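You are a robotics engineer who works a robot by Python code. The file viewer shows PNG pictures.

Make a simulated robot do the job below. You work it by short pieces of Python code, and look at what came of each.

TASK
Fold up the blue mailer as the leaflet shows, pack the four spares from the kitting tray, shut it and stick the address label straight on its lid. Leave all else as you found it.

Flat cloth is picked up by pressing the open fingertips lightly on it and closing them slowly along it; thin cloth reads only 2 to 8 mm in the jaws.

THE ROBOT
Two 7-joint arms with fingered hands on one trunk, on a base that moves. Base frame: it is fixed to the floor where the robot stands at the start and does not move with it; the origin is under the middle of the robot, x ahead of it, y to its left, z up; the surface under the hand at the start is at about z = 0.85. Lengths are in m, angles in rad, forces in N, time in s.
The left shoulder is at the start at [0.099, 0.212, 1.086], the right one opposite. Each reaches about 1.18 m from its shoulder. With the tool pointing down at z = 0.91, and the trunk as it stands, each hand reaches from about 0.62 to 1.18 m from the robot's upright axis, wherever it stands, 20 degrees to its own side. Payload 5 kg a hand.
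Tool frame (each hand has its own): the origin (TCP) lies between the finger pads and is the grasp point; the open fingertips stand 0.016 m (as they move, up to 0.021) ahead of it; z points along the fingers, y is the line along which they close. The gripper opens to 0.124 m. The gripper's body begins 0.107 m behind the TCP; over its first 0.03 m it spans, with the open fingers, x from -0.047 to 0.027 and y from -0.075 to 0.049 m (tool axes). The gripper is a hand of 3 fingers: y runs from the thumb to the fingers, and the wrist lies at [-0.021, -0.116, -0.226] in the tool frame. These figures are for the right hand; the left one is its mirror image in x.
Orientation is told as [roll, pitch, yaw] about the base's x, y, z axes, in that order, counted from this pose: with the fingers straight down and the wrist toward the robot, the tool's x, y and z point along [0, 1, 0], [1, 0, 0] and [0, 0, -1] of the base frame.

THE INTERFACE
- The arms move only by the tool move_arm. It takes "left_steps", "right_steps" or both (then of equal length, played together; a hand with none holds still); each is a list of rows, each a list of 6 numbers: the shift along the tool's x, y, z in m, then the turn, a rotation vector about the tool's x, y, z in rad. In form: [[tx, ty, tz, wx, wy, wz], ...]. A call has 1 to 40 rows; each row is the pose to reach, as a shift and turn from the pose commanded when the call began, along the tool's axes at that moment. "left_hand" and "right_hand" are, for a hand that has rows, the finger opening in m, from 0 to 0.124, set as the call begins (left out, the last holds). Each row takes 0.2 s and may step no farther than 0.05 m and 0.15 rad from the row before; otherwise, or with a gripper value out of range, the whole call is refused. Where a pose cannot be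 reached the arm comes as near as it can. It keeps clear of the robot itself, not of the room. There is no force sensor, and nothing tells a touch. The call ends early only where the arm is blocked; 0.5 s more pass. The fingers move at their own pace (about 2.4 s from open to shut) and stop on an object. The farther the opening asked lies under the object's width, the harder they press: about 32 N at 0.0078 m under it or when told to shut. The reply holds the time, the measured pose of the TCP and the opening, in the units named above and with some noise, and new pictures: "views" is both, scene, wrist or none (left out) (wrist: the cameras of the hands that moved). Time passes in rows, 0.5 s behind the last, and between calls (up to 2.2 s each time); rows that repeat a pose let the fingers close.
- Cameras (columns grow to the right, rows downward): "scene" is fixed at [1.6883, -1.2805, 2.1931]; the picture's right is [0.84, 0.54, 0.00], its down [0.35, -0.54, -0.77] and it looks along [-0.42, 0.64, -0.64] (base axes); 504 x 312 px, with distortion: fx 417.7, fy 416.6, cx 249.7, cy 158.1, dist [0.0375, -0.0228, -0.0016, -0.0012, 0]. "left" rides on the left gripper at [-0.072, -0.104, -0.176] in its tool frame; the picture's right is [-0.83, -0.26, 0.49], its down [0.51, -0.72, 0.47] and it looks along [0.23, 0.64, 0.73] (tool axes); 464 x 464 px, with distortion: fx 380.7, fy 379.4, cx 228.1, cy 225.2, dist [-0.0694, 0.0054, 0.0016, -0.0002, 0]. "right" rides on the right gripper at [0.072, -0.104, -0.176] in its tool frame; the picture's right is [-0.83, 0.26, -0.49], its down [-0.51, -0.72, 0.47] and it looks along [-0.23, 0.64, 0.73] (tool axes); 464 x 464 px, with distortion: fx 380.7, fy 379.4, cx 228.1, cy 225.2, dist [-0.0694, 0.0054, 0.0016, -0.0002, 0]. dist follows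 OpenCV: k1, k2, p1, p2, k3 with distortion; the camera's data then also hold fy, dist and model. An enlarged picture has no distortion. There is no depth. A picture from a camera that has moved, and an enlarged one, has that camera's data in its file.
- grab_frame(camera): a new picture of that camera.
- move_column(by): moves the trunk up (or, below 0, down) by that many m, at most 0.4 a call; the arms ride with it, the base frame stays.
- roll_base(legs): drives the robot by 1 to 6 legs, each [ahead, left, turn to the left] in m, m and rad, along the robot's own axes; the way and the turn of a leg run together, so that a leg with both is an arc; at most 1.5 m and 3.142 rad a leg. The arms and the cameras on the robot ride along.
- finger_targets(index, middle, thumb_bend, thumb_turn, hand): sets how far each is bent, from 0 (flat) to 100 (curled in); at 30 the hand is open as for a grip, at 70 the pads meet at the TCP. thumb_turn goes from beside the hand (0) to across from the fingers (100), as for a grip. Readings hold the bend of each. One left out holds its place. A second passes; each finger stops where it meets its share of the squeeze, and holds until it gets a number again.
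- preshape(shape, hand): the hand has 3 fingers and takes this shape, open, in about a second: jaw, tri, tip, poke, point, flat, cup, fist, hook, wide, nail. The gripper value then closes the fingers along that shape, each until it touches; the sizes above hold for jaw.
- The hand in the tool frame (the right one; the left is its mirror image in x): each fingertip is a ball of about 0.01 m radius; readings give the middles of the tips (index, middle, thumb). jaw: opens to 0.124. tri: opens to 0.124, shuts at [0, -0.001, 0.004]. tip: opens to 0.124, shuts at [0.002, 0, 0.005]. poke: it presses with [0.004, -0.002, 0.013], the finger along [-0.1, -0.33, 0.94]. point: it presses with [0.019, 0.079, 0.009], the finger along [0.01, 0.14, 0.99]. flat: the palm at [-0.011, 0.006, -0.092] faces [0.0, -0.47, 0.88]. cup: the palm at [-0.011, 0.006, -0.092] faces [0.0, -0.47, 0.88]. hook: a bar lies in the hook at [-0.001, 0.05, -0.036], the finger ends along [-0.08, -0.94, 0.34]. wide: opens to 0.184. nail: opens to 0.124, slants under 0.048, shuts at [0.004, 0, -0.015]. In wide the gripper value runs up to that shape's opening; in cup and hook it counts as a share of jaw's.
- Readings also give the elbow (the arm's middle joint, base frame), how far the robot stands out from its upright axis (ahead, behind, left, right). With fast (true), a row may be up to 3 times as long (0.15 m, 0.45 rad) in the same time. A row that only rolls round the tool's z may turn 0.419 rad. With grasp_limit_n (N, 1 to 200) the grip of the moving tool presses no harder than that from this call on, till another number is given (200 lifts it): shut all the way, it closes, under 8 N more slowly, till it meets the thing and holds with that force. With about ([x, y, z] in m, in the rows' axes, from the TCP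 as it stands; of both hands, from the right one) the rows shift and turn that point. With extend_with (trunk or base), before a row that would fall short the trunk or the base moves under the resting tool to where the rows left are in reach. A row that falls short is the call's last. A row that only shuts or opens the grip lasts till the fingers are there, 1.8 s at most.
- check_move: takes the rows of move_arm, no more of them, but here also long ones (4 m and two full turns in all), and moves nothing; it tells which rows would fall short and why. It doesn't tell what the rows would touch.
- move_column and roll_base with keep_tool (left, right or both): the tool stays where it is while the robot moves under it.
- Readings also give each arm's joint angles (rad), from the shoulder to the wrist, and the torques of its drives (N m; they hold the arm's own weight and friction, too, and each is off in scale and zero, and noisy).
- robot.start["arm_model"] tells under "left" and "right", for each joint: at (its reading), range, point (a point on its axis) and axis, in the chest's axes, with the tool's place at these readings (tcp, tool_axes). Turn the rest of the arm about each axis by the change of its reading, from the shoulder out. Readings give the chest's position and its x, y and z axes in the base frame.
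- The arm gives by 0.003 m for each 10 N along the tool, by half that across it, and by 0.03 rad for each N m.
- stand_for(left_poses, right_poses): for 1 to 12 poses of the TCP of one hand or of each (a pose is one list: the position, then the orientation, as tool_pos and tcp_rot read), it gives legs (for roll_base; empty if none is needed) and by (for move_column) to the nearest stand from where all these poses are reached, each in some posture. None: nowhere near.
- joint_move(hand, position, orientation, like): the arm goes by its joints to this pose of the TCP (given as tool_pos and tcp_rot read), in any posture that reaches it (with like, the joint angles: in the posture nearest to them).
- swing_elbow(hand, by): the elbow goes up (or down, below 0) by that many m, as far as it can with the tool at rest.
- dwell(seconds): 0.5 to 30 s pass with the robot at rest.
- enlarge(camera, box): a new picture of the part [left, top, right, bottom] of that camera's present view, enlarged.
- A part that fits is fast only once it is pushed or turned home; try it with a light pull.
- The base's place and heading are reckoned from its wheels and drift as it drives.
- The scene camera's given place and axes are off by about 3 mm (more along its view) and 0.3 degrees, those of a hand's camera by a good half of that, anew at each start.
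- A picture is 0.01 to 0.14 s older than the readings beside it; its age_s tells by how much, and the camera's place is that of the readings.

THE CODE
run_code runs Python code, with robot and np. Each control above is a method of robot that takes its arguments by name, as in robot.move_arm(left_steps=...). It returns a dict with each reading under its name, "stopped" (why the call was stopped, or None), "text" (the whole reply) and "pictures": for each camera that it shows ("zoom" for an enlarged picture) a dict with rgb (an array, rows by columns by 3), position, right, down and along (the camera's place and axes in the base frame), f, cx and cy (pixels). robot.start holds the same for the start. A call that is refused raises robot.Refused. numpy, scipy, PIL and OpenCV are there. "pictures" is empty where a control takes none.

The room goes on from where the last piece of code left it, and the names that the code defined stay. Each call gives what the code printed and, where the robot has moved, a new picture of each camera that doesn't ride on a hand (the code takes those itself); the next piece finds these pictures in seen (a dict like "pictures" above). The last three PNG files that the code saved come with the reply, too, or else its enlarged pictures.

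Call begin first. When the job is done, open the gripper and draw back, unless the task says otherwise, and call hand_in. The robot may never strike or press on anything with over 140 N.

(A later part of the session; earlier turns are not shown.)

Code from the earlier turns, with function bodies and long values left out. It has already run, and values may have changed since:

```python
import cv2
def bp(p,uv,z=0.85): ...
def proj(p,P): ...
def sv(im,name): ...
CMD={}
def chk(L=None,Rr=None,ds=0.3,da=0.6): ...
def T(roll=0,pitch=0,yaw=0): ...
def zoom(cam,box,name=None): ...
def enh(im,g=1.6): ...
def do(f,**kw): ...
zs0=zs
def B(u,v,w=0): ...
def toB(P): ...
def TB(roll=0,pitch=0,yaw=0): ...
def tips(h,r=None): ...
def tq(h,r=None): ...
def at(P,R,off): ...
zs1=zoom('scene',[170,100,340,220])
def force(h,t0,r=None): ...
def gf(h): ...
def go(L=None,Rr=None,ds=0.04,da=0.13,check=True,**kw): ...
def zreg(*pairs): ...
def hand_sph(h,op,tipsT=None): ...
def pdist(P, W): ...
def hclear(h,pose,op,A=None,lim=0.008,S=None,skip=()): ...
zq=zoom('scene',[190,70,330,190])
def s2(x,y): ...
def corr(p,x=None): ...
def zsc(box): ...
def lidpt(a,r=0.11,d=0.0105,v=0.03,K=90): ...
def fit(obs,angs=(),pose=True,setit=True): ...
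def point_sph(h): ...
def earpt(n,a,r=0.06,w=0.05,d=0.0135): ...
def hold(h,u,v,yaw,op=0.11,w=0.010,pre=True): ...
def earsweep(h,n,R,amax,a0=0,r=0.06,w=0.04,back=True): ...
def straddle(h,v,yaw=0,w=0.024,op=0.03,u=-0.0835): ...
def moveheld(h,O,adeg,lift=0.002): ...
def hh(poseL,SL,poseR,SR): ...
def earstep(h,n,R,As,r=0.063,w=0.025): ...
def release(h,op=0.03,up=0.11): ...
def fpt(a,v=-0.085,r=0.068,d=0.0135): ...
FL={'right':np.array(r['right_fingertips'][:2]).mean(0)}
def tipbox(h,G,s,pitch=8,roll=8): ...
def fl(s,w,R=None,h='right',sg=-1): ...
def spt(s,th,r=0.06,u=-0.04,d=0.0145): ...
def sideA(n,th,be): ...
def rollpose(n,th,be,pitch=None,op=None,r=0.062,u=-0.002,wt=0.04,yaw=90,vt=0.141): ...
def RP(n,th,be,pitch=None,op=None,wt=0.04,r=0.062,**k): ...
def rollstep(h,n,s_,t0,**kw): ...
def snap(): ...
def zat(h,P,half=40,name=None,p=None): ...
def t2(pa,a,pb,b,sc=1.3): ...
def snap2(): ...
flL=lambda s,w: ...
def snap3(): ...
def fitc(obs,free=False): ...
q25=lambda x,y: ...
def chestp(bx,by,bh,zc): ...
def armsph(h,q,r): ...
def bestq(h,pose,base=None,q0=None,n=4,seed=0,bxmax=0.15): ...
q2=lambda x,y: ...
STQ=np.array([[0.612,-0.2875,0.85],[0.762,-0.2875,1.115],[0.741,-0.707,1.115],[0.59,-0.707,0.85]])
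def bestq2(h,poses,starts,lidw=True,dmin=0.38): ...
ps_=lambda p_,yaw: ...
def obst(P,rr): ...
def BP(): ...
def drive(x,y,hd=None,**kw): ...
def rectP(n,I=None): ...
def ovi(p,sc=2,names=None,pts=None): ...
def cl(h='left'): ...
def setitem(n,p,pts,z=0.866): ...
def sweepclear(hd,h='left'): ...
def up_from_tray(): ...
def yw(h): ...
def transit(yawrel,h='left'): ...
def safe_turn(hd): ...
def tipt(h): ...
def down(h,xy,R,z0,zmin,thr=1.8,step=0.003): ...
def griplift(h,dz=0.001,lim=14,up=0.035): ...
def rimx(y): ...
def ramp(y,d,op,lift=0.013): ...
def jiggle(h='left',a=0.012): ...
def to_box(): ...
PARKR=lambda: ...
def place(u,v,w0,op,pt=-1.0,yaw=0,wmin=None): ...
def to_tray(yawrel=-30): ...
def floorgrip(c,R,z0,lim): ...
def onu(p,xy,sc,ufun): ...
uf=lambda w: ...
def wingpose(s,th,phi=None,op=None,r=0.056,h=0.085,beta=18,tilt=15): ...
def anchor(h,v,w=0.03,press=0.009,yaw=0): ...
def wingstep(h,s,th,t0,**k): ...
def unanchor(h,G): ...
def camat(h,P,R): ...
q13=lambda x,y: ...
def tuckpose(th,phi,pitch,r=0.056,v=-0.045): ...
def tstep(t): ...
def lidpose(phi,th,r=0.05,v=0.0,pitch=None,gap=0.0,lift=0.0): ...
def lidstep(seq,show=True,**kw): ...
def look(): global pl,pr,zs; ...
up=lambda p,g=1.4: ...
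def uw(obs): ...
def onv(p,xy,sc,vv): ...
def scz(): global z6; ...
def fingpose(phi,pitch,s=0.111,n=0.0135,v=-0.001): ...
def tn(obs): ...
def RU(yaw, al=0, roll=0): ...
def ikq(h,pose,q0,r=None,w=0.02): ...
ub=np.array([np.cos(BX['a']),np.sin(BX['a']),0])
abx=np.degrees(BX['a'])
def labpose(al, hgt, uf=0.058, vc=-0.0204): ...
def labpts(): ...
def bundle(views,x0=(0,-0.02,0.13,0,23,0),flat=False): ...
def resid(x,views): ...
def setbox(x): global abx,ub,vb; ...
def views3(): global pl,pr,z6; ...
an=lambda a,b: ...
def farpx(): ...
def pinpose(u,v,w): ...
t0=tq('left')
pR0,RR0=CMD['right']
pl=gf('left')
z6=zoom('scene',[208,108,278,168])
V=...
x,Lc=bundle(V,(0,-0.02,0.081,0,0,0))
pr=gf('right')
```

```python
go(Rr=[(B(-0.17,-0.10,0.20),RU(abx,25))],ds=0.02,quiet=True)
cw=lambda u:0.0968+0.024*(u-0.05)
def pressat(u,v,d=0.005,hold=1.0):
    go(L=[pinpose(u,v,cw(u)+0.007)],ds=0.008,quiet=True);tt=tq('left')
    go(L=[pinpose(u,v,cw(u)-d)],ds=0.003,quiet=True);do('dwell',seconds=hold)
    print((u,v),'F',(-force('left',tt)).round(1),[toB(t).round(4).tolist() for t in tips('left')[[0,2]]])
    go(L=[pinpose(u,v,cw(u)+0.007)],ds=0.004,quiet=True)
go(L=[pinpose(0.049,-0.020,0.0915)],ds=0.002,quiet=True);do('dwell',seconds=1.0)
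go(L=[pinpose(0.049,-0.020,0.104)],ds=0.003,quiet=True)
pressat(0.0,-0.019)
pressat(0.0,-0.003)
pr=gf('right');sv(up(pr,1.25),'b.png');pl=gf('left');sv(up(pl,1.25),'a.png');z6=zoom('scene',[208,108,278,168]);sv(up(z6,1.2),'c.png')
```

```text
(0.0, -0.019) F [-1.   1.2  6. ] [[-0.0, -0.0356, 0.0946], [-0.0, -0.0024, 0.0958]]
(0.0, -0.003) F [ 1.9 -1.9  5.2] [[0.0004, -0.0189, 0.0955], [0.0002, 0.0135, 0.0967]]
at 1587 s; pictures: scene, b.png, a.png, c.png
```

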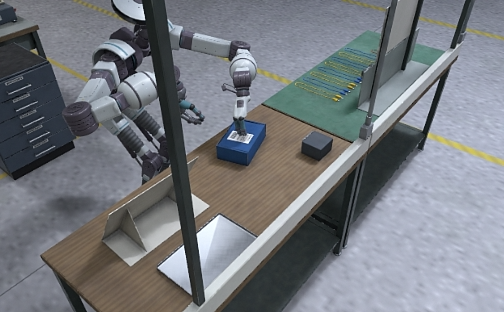

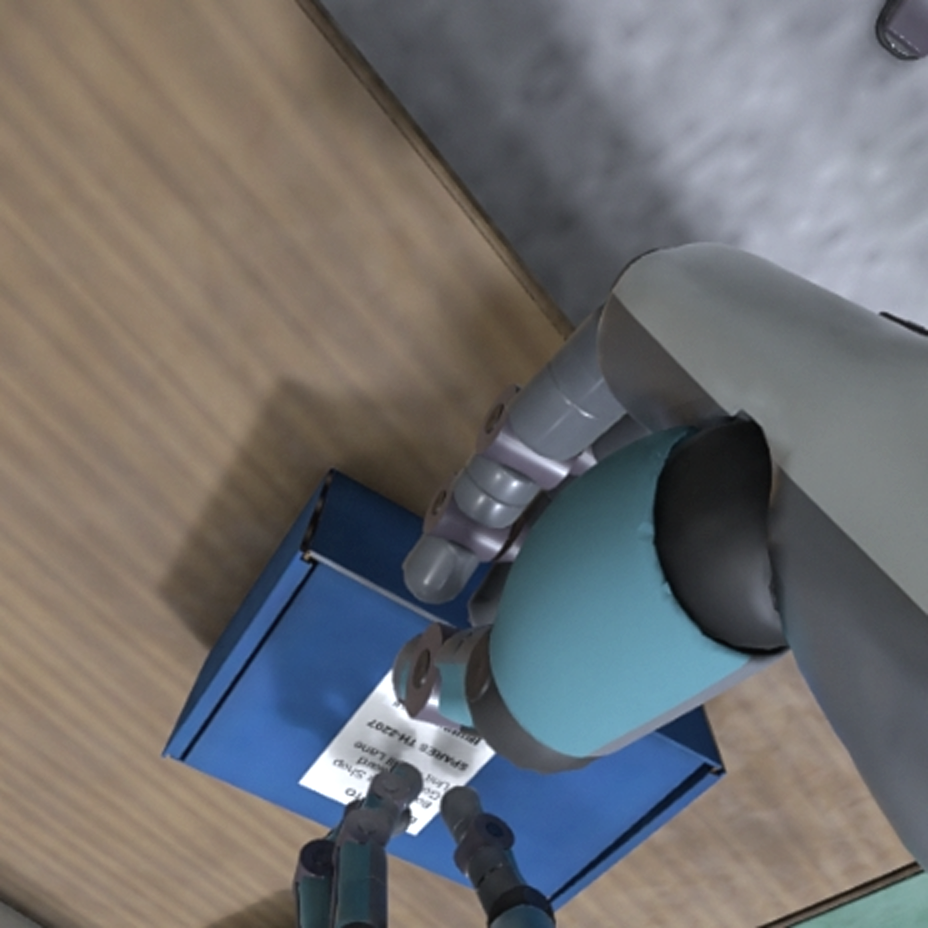

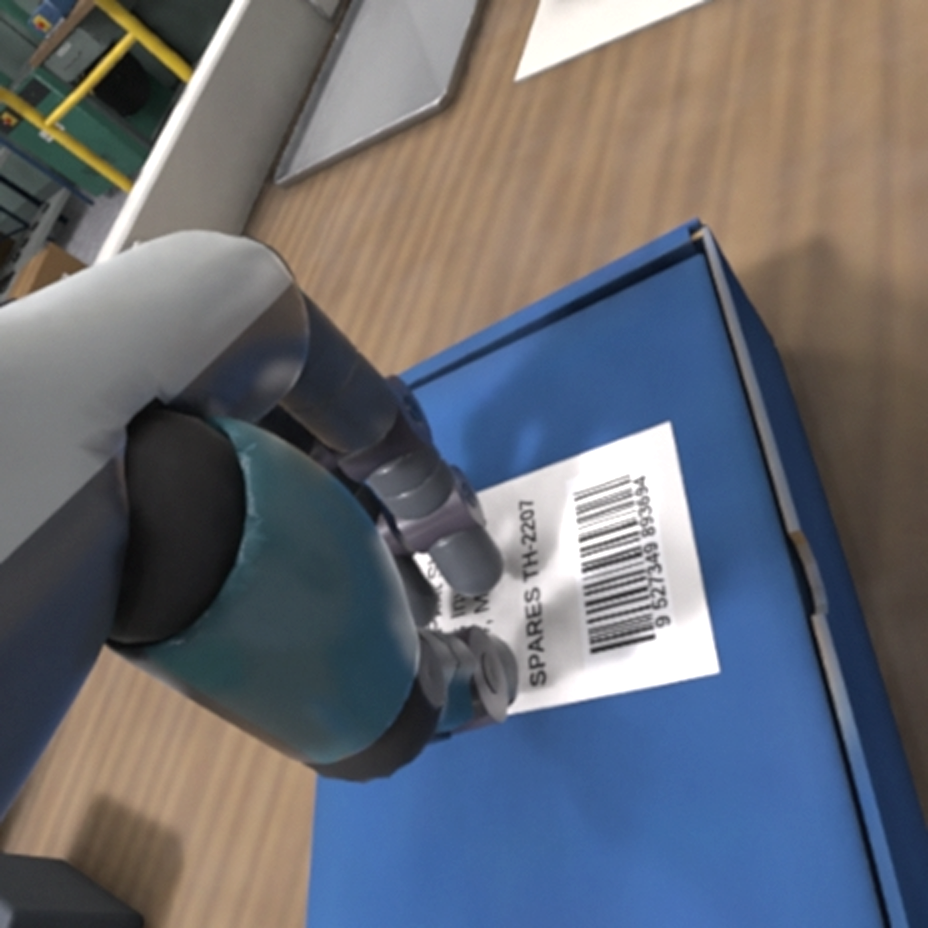

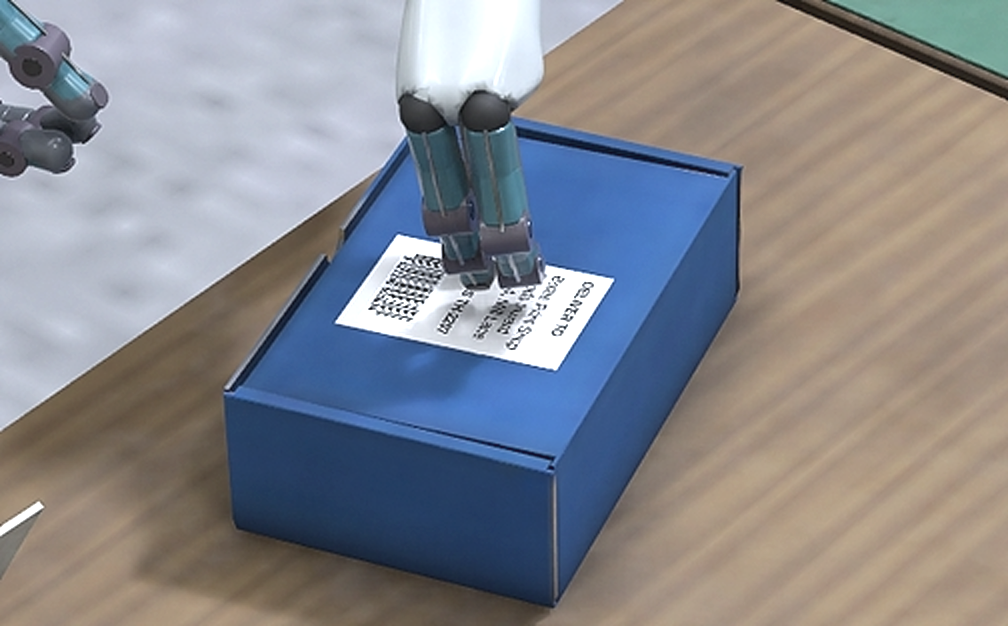

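```python
for u,v in [(0.0,-0.019),(0.0,-0.032),(-0.024,-0.031),(-0.024,-0.007),(-0.047,-0.007),(-0.047,-0.019),(-0.047,-0.031),(0.024,-0.031),(0.024,-0.007),(0.047,-0.007),(0.047,-0.031)]:
    pressat(u,v,d=0.0075,hold=0.8)
go(L=[pinpose(0.047,-0.031,0.13),pinpose(0.085,0.06,0.20)],ds=0.02,quiet=True)
pl=gf('left');sv(up(pl,1.25),'a.png');z6=zoom('scene',[208,108,278,168]);sv(up(z6,1.2),'c.png')
```

```text
(0.0, -0.019) F [-3.6  2.6 10.5] [[-0.0013, -0.0347, 0.0932], [-0.0015, -0.0043, 0.094]]
(0.0, -0.032) F [-1.2  2.4 11. ] [[0.0015, -0.0482, 0.0931], [0.0012, -0.016, 0.0947]]
(-0.024, -0.031) F [-4.   2.3  9.8] [[-0.0224, -0.048, 0.0934], [-0.0239, -0.0156, 0.0932]]
(-0.024, -0.007) F [-0.9  0.9 10.3] [[-0.0265, -0.0222, 0.0941], [-0.0259, 0.009, 0.0951]]
(-0.047, -0.007) F [-3.1 -0.9  8.6] [[-0.0468, -0.0234, 0.0919], [-0.0483, 0.0079, 0.0927]]
(-0.047, -0.019) F [-0.4  1.2  6.7] [[-0.0457, -0.0367, 0.0913], [-0.046, -0.0038, 0.0938]]
(-0.047, -0.031) F [-3.5  3.5 10.3] [[-0.0465, -0.0475, 0.0922], [-0.0469, -0.0169, 0.0938]]
(0.024, -0.031) F [-3.3  2.3 10.3] [[0.0256, -0.047, 0.0949], [0.0249, -0.0154, 0.0958]]
(0.024, -0.007) F [-0.3  0.5 10.5] [[0.0228, -0.0219, 0.0945], [0.0223, 0.0087, 0.0957]]
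(0.047, -0.007) F [-3.3  1.6 10.3] [[0.0446, -0.0225, 0.0962], [0.0449, 0.008, 0.0979]]
(0.047, -0.031) F [-3.   2.2  9.8] [[0.0479, -0.047, 0.0961], [0.0477, -0.0161, 0.0977]]
at 1639 s; pictures: scene, a.png, c.png
```

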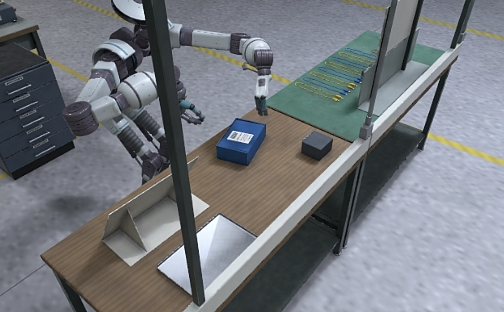

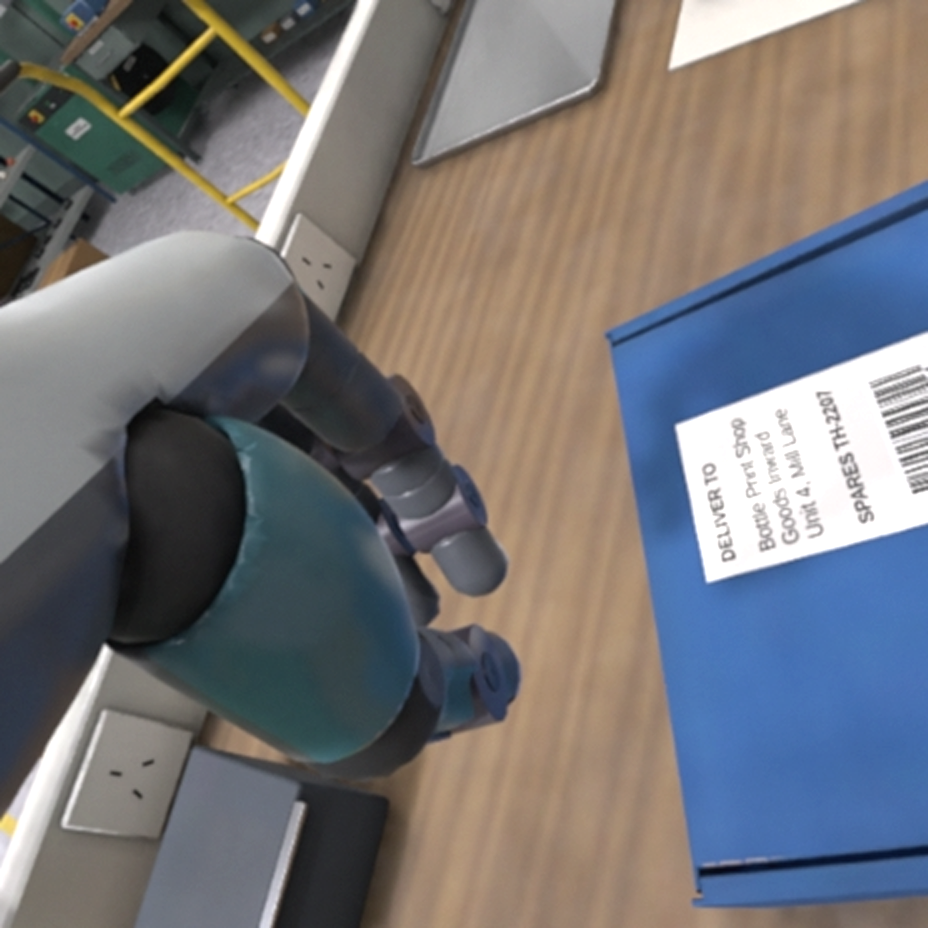

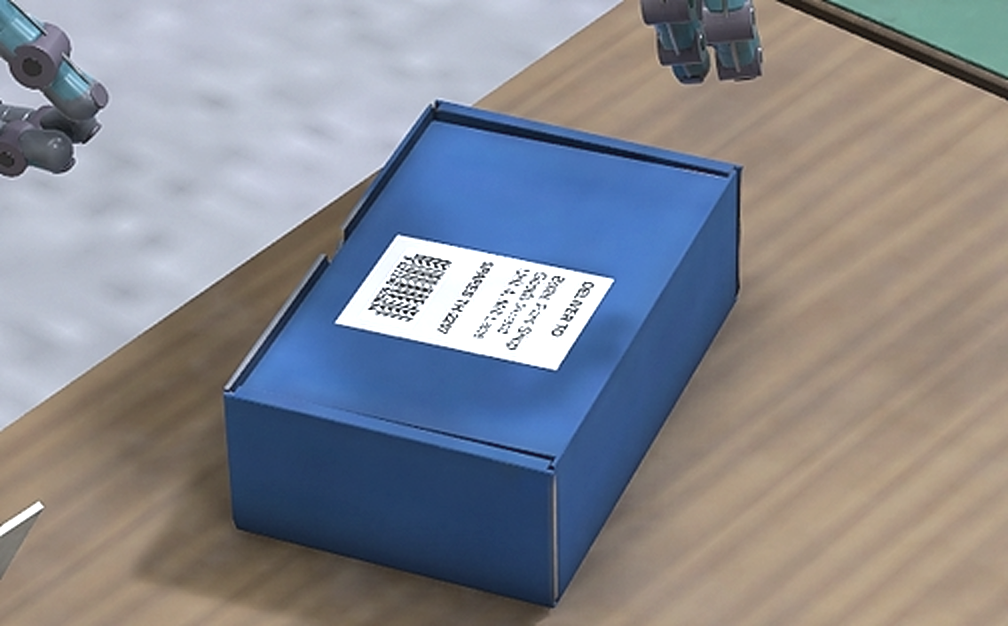

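```python
def white(z):
    g=np.asarray(z['rgb']).astype(float);m=(g.min(2)>170)
    m=cv2.morphologyEx(m.astype(np.uint8),cv2.MORPH_CLOSE,np.ones((9,9),np.uint8));n,lab,st,ce=cv2.connectedComponentsWithStats(m)
    k=lab[150,235];ys,xs=np.nonzero(lab==k);return np.round([xs.mean(),ys.mean(),xs.min(),xs.max(),ys.min(),ys.max()],1)
w0=white(z6);zref=z6;print(w0)
go(L=[pinpose(0.05,-0.019,0.13)],ds=0.02,quiet=True)
for v in(-0.019,-0.034,-0.004,-0.027,-0.011):
    go(L=[pinpose(0.05,v,cw(0.05)+0.007)],ds=0.02,quiet=True);tt=tq('left')
    go(L=[pinpose(0.05,v,cw(0.05)-0.0055)],ds=0.003,quiet=True)
    go(L=[pinpose(-0.05,v,cw(-0.05)-0.0055)],ds=0.007,quiet=True);print(v,(-force('left',tt)).round(1))
    go(L=[pinpose(-0.05,v,cw(0.05)+0.008)],ds=0.005,quiet=True)
    if v==-0.019:
        z6=zoom('scene',[208,108,278,168]);d_=np.abs(np.asarray(z6['rgb']).astype(float)-np.asarray(zref['rgb']))[190:310,105:290].mean();print('change at the near wall',d_)
        if d_>12:break
go(L=[pinpose(-0.04,-0.02,0.14),pinpose(0.085,0.06,0.20)],ds=0.02,quiet=True)
pl=gf('left');sv(up(pl,1.25),'a.png');z6=zoom('scene',[208,108,278,168]);sv(up(z6,1.2),'c.png');print(white(z6))
print(FL)
```

```text
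[237.5 150.6 168.  306.  118.  184. ]
-0.019 [ 0.2  1.6 12.3]
change at the near wall 4.357507507507507
-0.034 [0.8 0.1 9.8]
-0.004 [ 1.4  0.9 10.3]
-0.027 [-1.2  1.3 10.6]
-0.011 [-2.2  2.5  9.7]
[237.4 150.5 168.  306.  118.  184. ]
{'right': array([-0.0003,  0.1195, -0.0209]), 'left': array([ 0.0003,  0.1195, -0.0209])}
at 1681 s; pictures: scene, a.png, c.png
```

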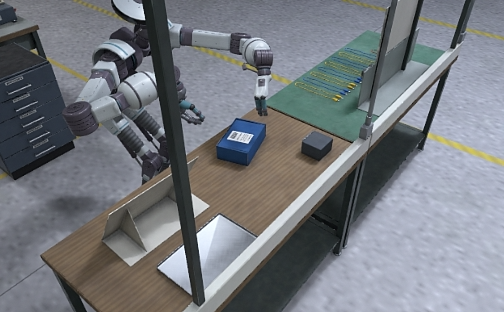

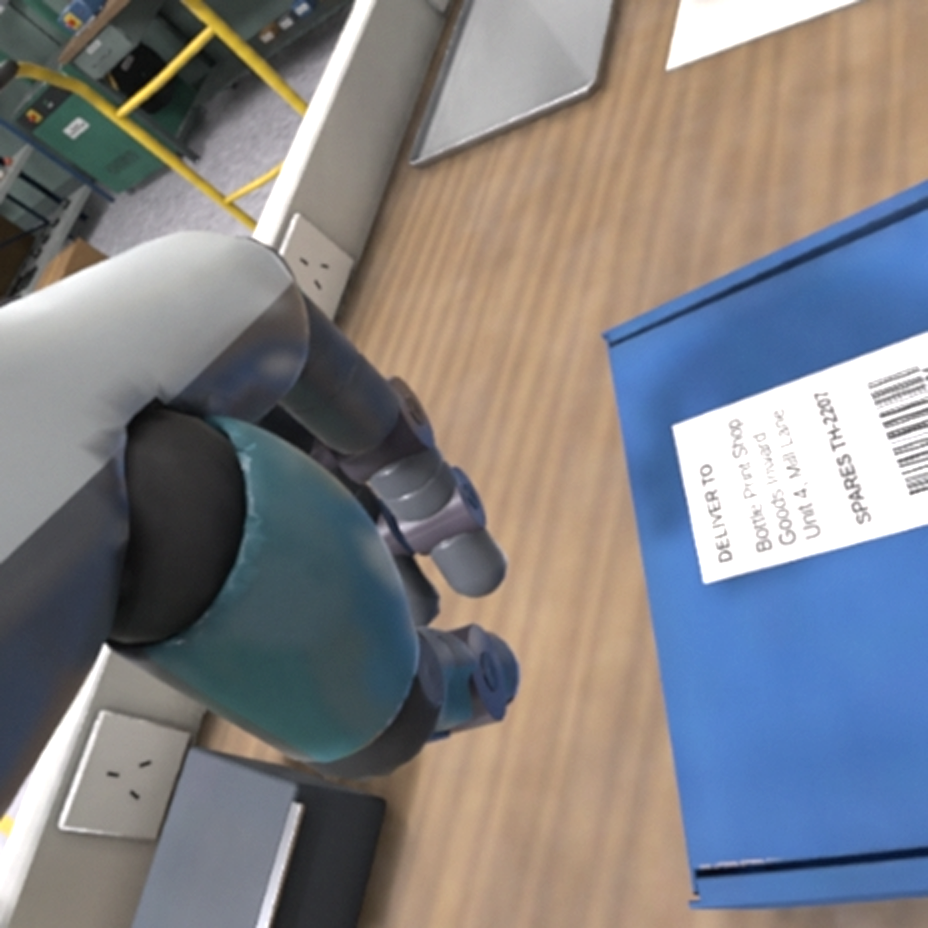

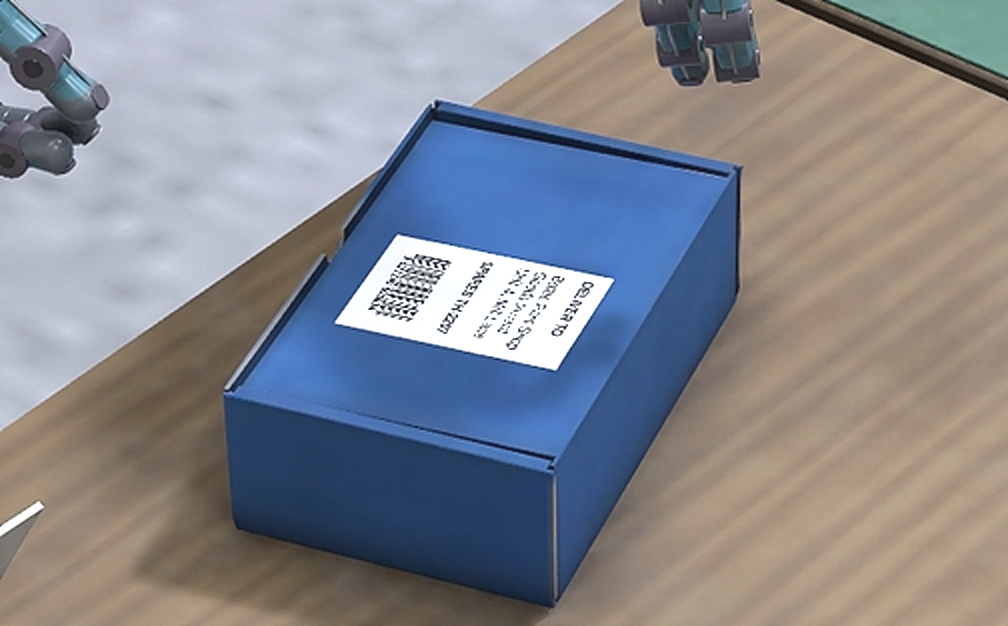

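```python
RF=TB(0,5,-60)
go(L=[(B(-0.06,0.10,0.19),RF)],ds=0.03,quiet=True)
do('preshape',shape='flat',hand='left');do('dwell',seconds=0.8)
TF=tipt('left');print(TF.round(4))
FT=(TF[0]+TF[1])/2
fp=lambda u,v,w:at(B(u,v,w),RF,FT)
P=fp(0,-0.019,0.092);print([toB(P[0]+P[1]@t).round(4) for t in TF],toB(P[0]))
chk(L=[fp(0,-0.019,0.14),P])
```

```text
[[-0.0159  0.1192 -0.0299]
 [ 0.0146  0.1309 -0.0238]
 [-0.0516  0.0691 -0.0579]]
[array([-0.016 , -0.0218,  0.0955]), array([ 0.016 , -0.0162,  0.0885]), array([-0.0706,  0.0015,  0.1278])] [-0.0629  0.0912  0.0762]
every row is in reach
left fingertips at the last pose, as now bent (base frame): [[0.717, 0.099, 0.945], [0.748, 0.111, 0.938], [0.659, 0.11, 0.977]]
at 1685 s; pictures: scene
```

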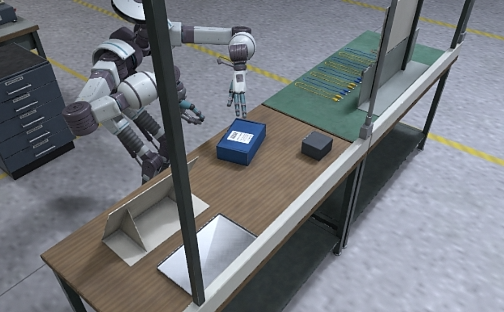

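```python
RF=TB(0,-3,-60);FT=TF[1]
go(L=[fp(0,-0.025,0.13),fp(0,-0.025,0.099)],ds=0.012,quiet=True);tt=tq('left')
for w in(0.093,0.090,0.087,0.084):
    go(L=[fp(0,-0.025,w)],ds=0.002,quiet=True);F=-force('left',tt);print(w,F.round(1),toB(tips('left')[1]).round(4))
    if F[2]>4.5:break
zA=zoom('scene',[208,108,278,168]);sv(up(zA,1.2),'a.png')
go(L=[fp(0,-0.015,w)],ds=0.0015,quiet=True);print((-force('left',tt)).round(1),toB(tips('left')[1]).round(4))
go(L=[fp(0,-0.015,0.10),fp(0,0.05,0.19)],ds=0.01,quiet=True)
z6=zoom('scene',[208,108,278,168]);sv(up(z6,1.2),'c.png');print(w0,white(z6))
```

```text
0.093 [-0.9  1.2 -0.7] [ 0.0016 -0.0266  0.092 ]
0.09 [-1.6 -0.3  0.3] [ 0.0013 -0.0255  0.0902]
0.087 [ 3.9 -2.9 -0.2] [ 0.0017 -0.0269  0.0905]
0.084 [ 1.3 -0.5  3.8] [ 0.0018 -0.027   0.0884]
[ 2.4 -3.6  4.2] [ 0.0019 -0.0174  0.0894]
[237.5 150.6 168.  306.  118.  184. ] [237.4 150.6 168.  306.  118.  184. ]
at 1696 s; pictures: scene, a.png, c.png
```

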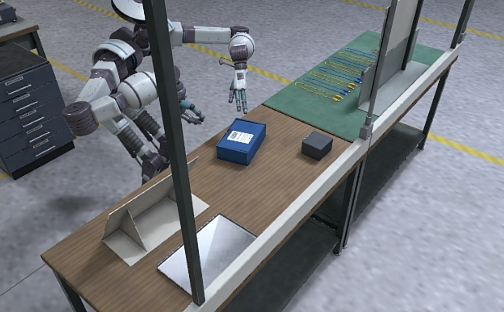

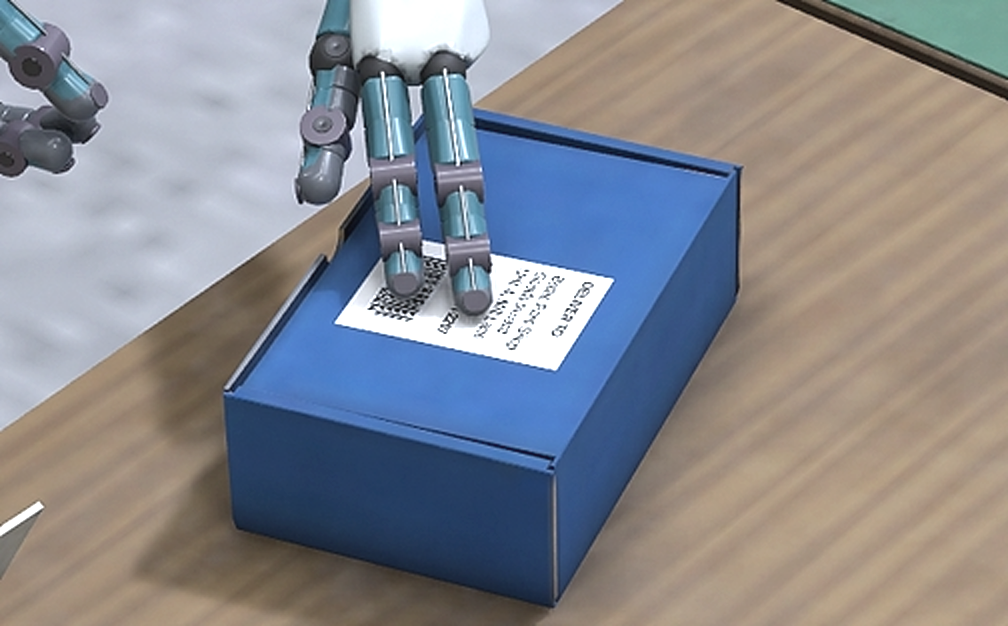

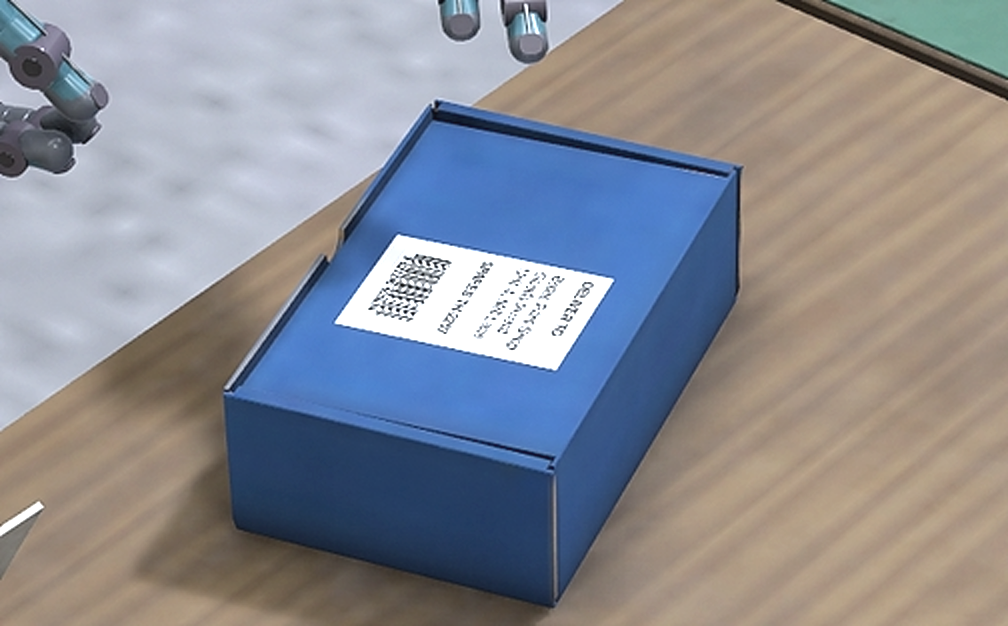

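```python
go(L=[(np.array([0.66,0.42,1.13]),T(0,0,-20))],ds=0.03,quiet=True)
do('preshape',shape='jaw',hand='left')
go(L=[camat('left',B(-0.24,0.22,0.36),TB(0,-5,-22))],Rr=[(B(-0.15,-0.10,0.27),RU(abx,25))],lh=0.1,rh=0.1,grasp_limit_n=200,ds=0.03)
do('dwell',seconds=20)
pl=gf('left');sv(up(pl,1.3),'a.png')
s0=robot.start['pictures']['scene'];s1=gf('scene')
im=np.vstack([np.asarray(s0['rgb']),np.asarray(s1['rgb'])]).astype(np.uint8);sv(cv2.resize(im,None,fx=2,fy=2,interpolation=cv2.INTER_CUBIC),'b.png')
z6=zoom('scene',[208,108,278,168]);sv(up(z6,1.2),'c.png');print(w0,white(z6))
```

```text
left pos [0.5778 0.3363 1.0437] rpy [-0.002 -0.091 -0.17 ] open 0.0978 err [ 1.9547 -1.9101 -0.0339] ang 0.004 q [1.976, 0.822, -1.272, 2.213, 1.012, -1.37, 0.993] elb [0.2455, 0.7657, 1.1606]
right pos [ 0.6031 -0.007   1.1198] rpy [-0.003  1.136 -2.932] open 0.0984 err [ 0.7867 -0.7782 -0.2   ] ang 0.003 q [2.222, 1.248, -1.347, 2.396, 1.4, -1.573, -1.998] elb [0.3384, -0.434, 1.2254]
  clearance (table,stand) [('left', 0.314, 0.672), ('right', 0.341, 0.348)]
[237.5 150.6 168.  306.  118.  184. ] [237.3 150.6 168.  306.  117.  184. ]
at 1721 s; pictures: scene, a.png, b.png, c.png
```

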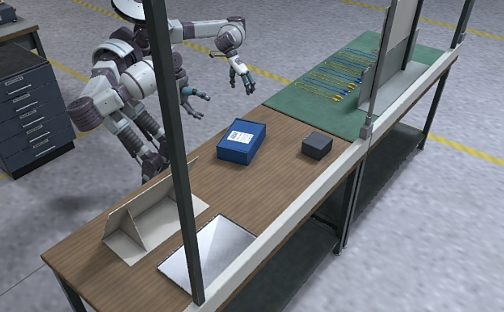

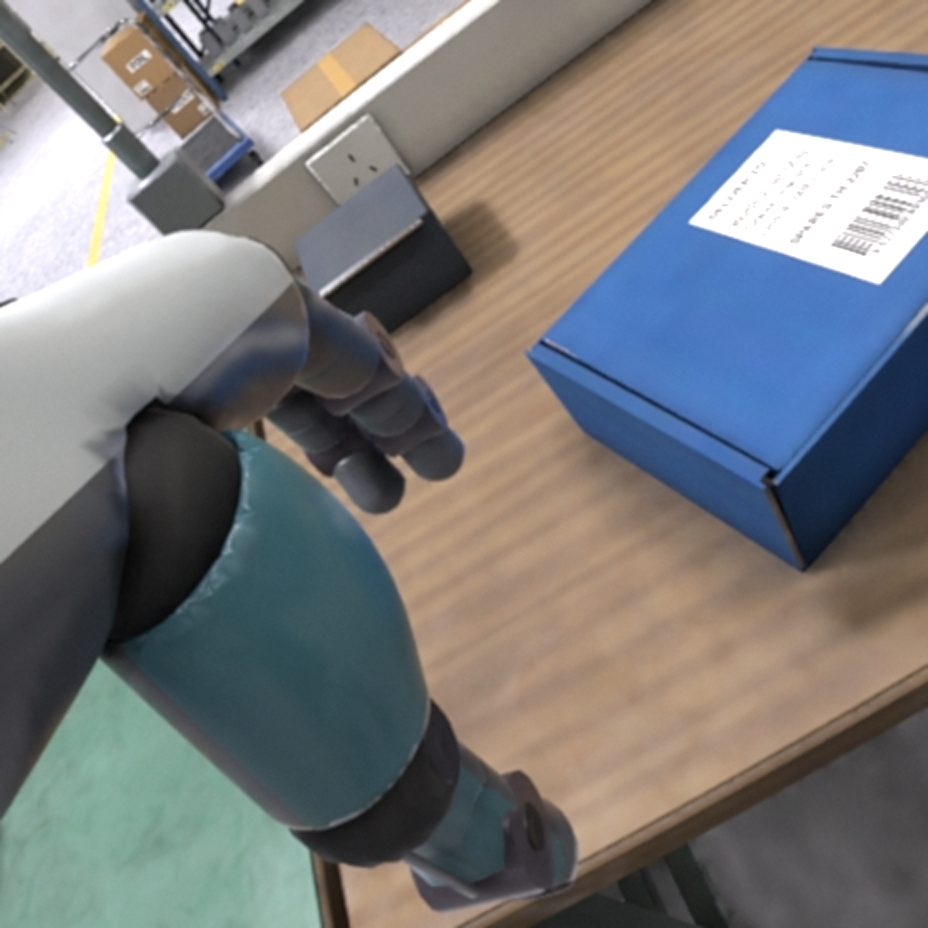

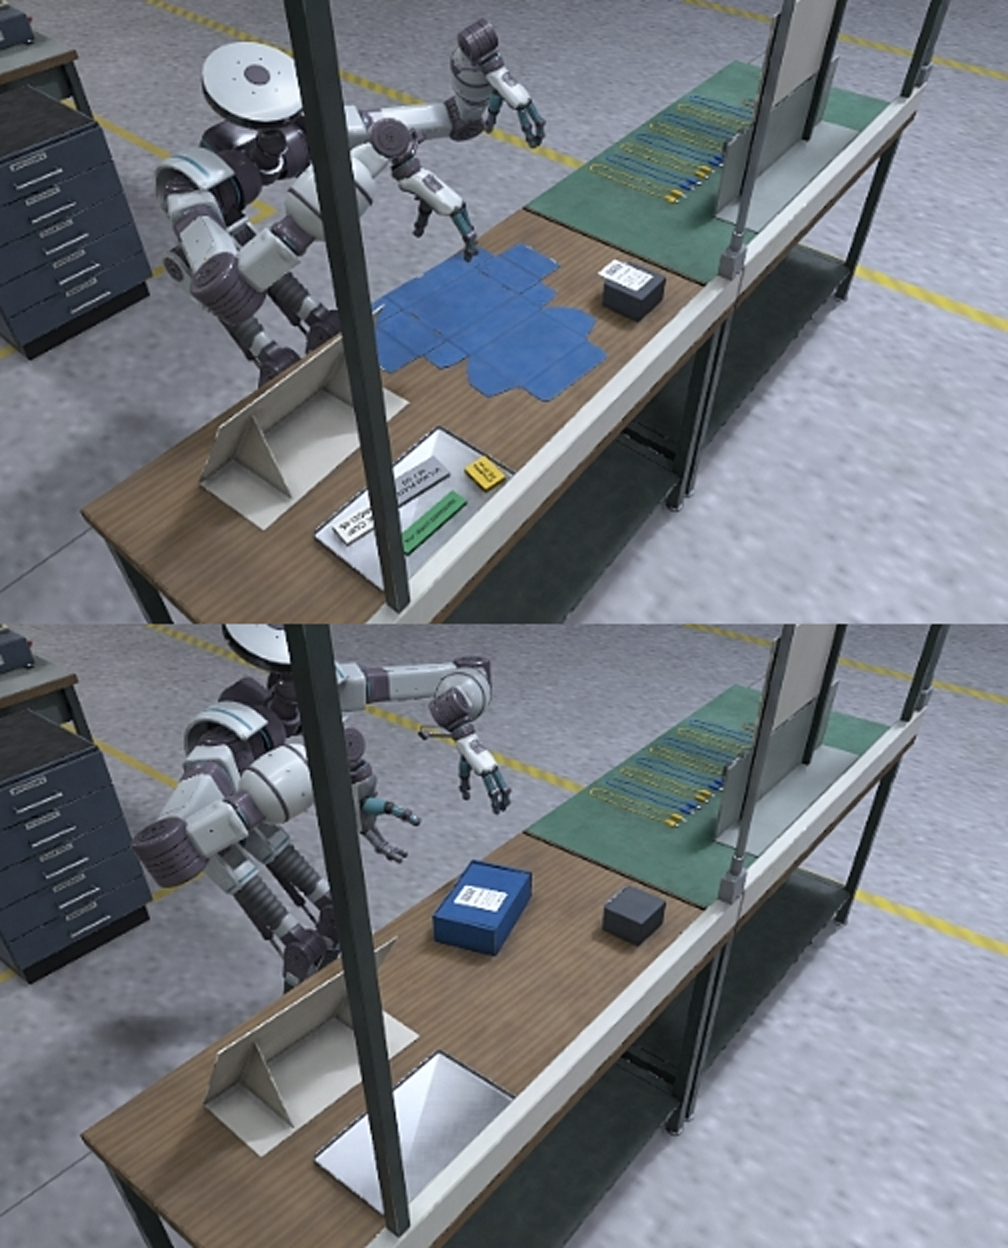

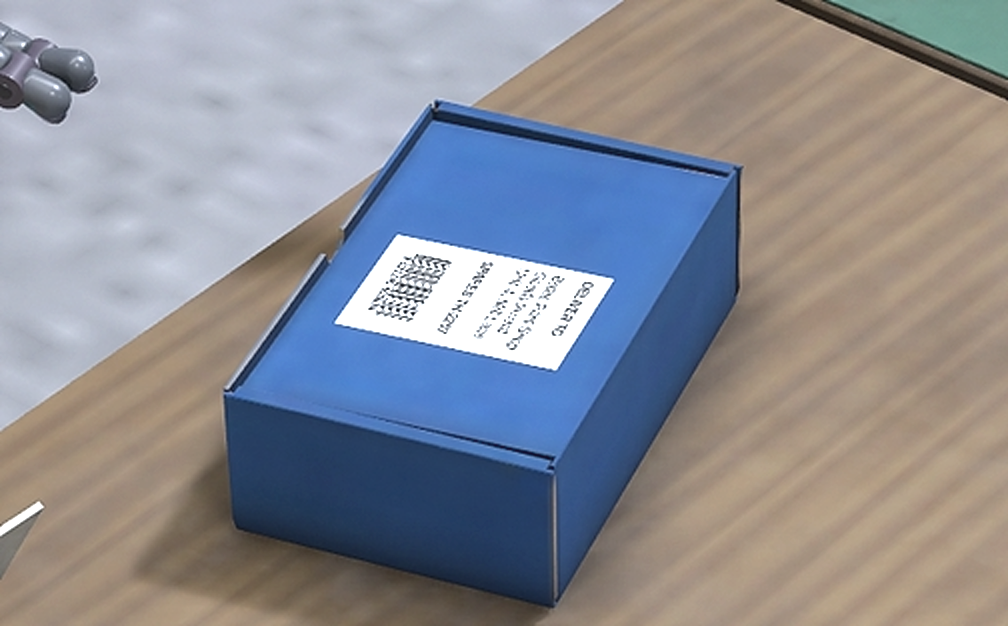

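```python
def crop(p,box,s=6): 
    a=np.asarray(p['rgb']).astype(np.uint8)[box[1]:box[3],box[0]:box[2]];return cv2.resize(a,None,fx=s,fy=s,interpolation=cv2.INTER_CUBIC)
bx_=[90,140,260,290]
sv(enh(crop(s0,bx_),1.2),'a.png');sv(enh(crop(s1,bx_),1.2),'b.png')
print(STQ)
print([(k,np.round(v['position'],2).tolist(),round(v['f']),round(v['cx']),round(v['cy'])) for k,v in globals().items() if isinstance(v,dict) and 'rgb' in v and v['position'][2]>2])
```

```text
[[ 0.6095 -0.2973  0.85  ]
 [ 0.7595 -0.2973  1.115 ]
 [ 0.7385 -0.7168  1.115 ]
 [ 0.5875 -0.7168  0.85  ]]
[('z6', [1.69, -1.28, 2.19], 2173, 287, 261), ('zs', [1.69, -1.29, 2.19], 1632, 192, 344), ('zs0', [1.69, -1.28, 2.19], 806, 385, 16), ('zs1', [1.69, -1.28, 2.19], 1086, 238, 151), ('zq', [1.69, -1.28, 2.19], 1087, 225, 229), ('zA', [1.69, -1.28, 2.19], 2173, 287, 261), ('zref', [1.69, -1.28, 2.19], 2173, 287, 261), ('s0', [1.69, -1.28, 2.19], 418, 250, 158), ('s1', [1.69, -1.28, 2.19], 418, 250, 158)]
at 1721 s; pictures: a.png, b.png
```

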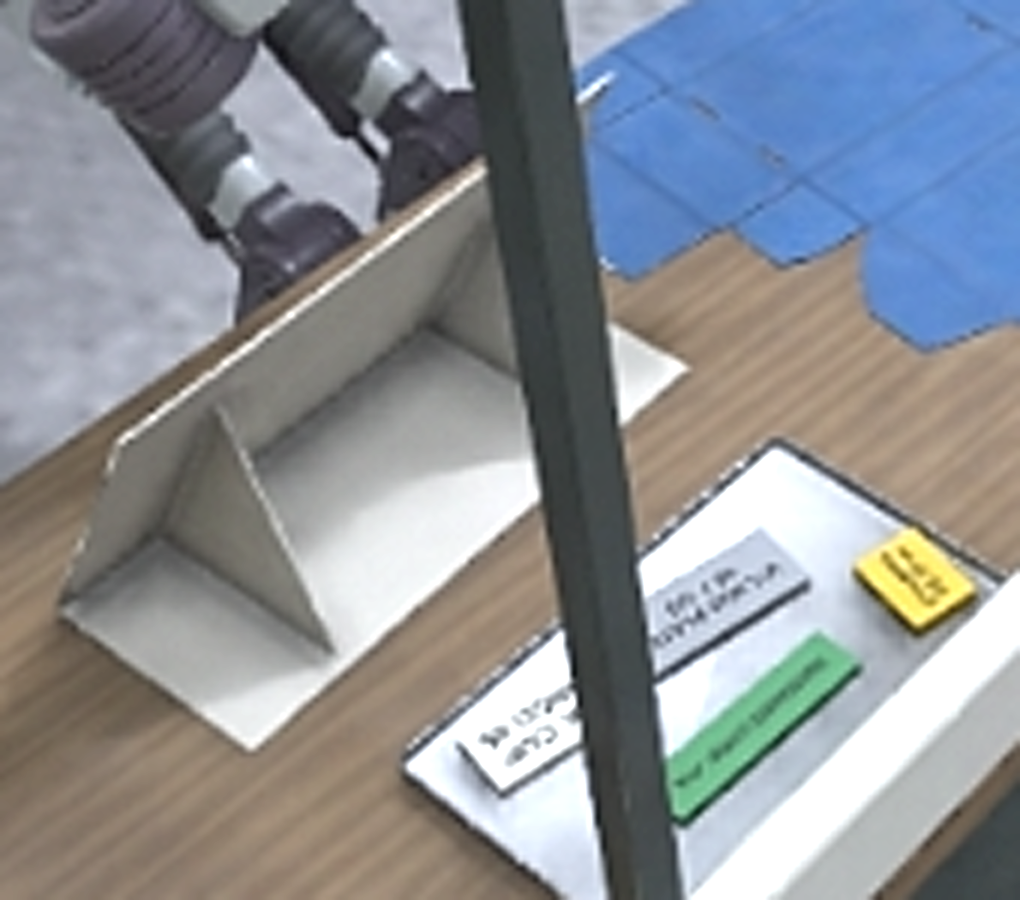

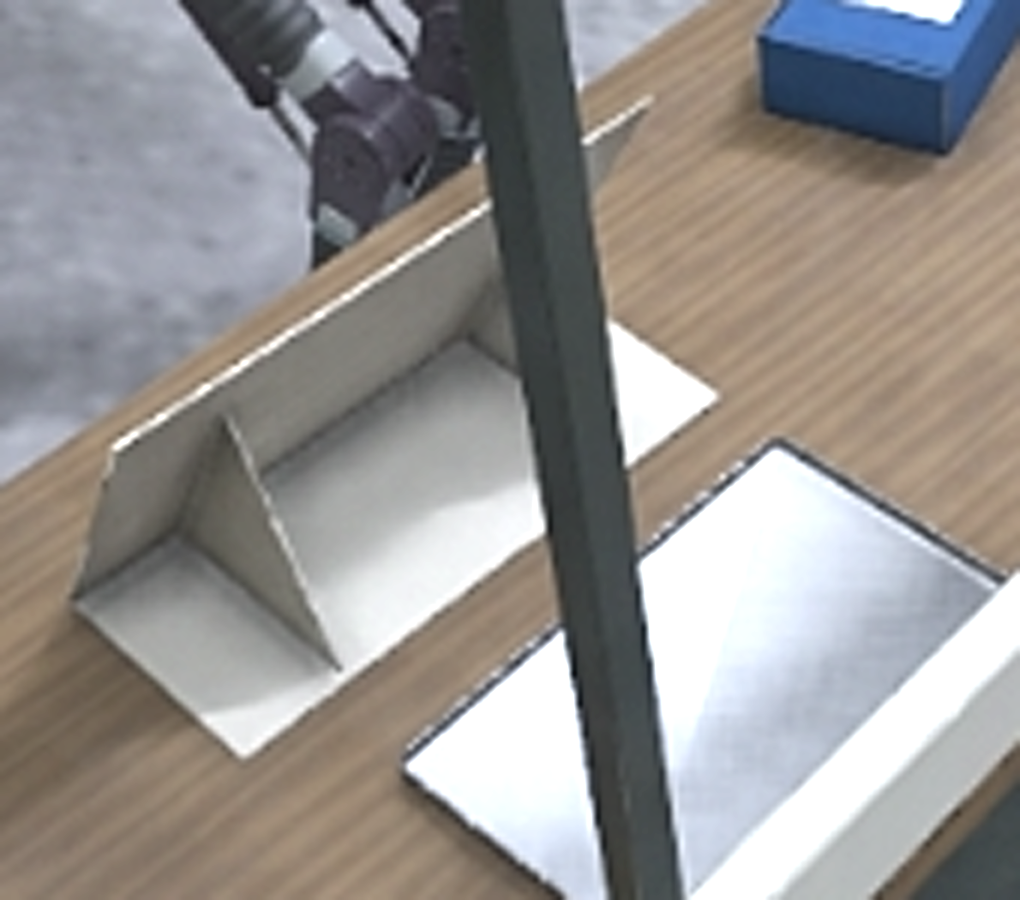

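```python
cv=lambda x,y:(90+(x+.5)/6-.5,140+(y+.5)/6-.5)
A0=np.array([bp(s0,cv(*p),0.852) for p in[(60,610),(252,751),(691,369)]]);A1=np.array([bp(s1,cv(*p),0.852) for p in[(75,604),(244,758),(720,397)]])
print(A0.round(3),A1.round(3),(A1-A0).round(4))
for A in(A0,A1):
    d=A[2]-A[1];print(np.degrees(np.arctan2(d[1],d[0])).round(2),((A[0]+A[2])/2).round(4))
print('top corner',bp(s0,cv(614,75),1.115).round(3),bp(s1,cv(652,99),1.115).round(3))
def mark(z):
    im=up(z,1.1)
    for P,c in((A0[2],(255,0,0)),(A1[2],(0,255,0)),(bp(s0,cv(614,75),1.115),(255,0,0)),(bp(s1,cv(652,99),1.115),(0,255,0))):
        uv=proj(z,P)[0];cv2.circle(im,tuple(int(x) for x in (uv+.5)*2),6,c,1)
    return im
sv(mark(zs0),'a.png');sv(mark(zs1),'b.png');sv(mark(zq),'c.png')
```

```text
[[ 0.591 -0.698  0.852]
 [ 0.781 -0.711  0.852]
 [ 0.807 -0.29   0.852]] [[ 0.595 -0.689  0.852]
 [ 0.781 -0.717  0.852]
 [ 0.843 -0.301  0.852]] [[ 0.0045  0.0089  0.    ]
 [-0.0004 -0.0066  0.    ]
 [ 0.0355 -0.0112  0.    ]]
86.44 [ 0.6991 -0.4942  0.852 ]
81.53 [ 0.7191 -0.4954  0.852 ]
top corner [ 0.764 -0.29   1.115] [ 0.802 -0.297  1.115]
at 1721 s; pictures: a.png, b.png, c.png
```

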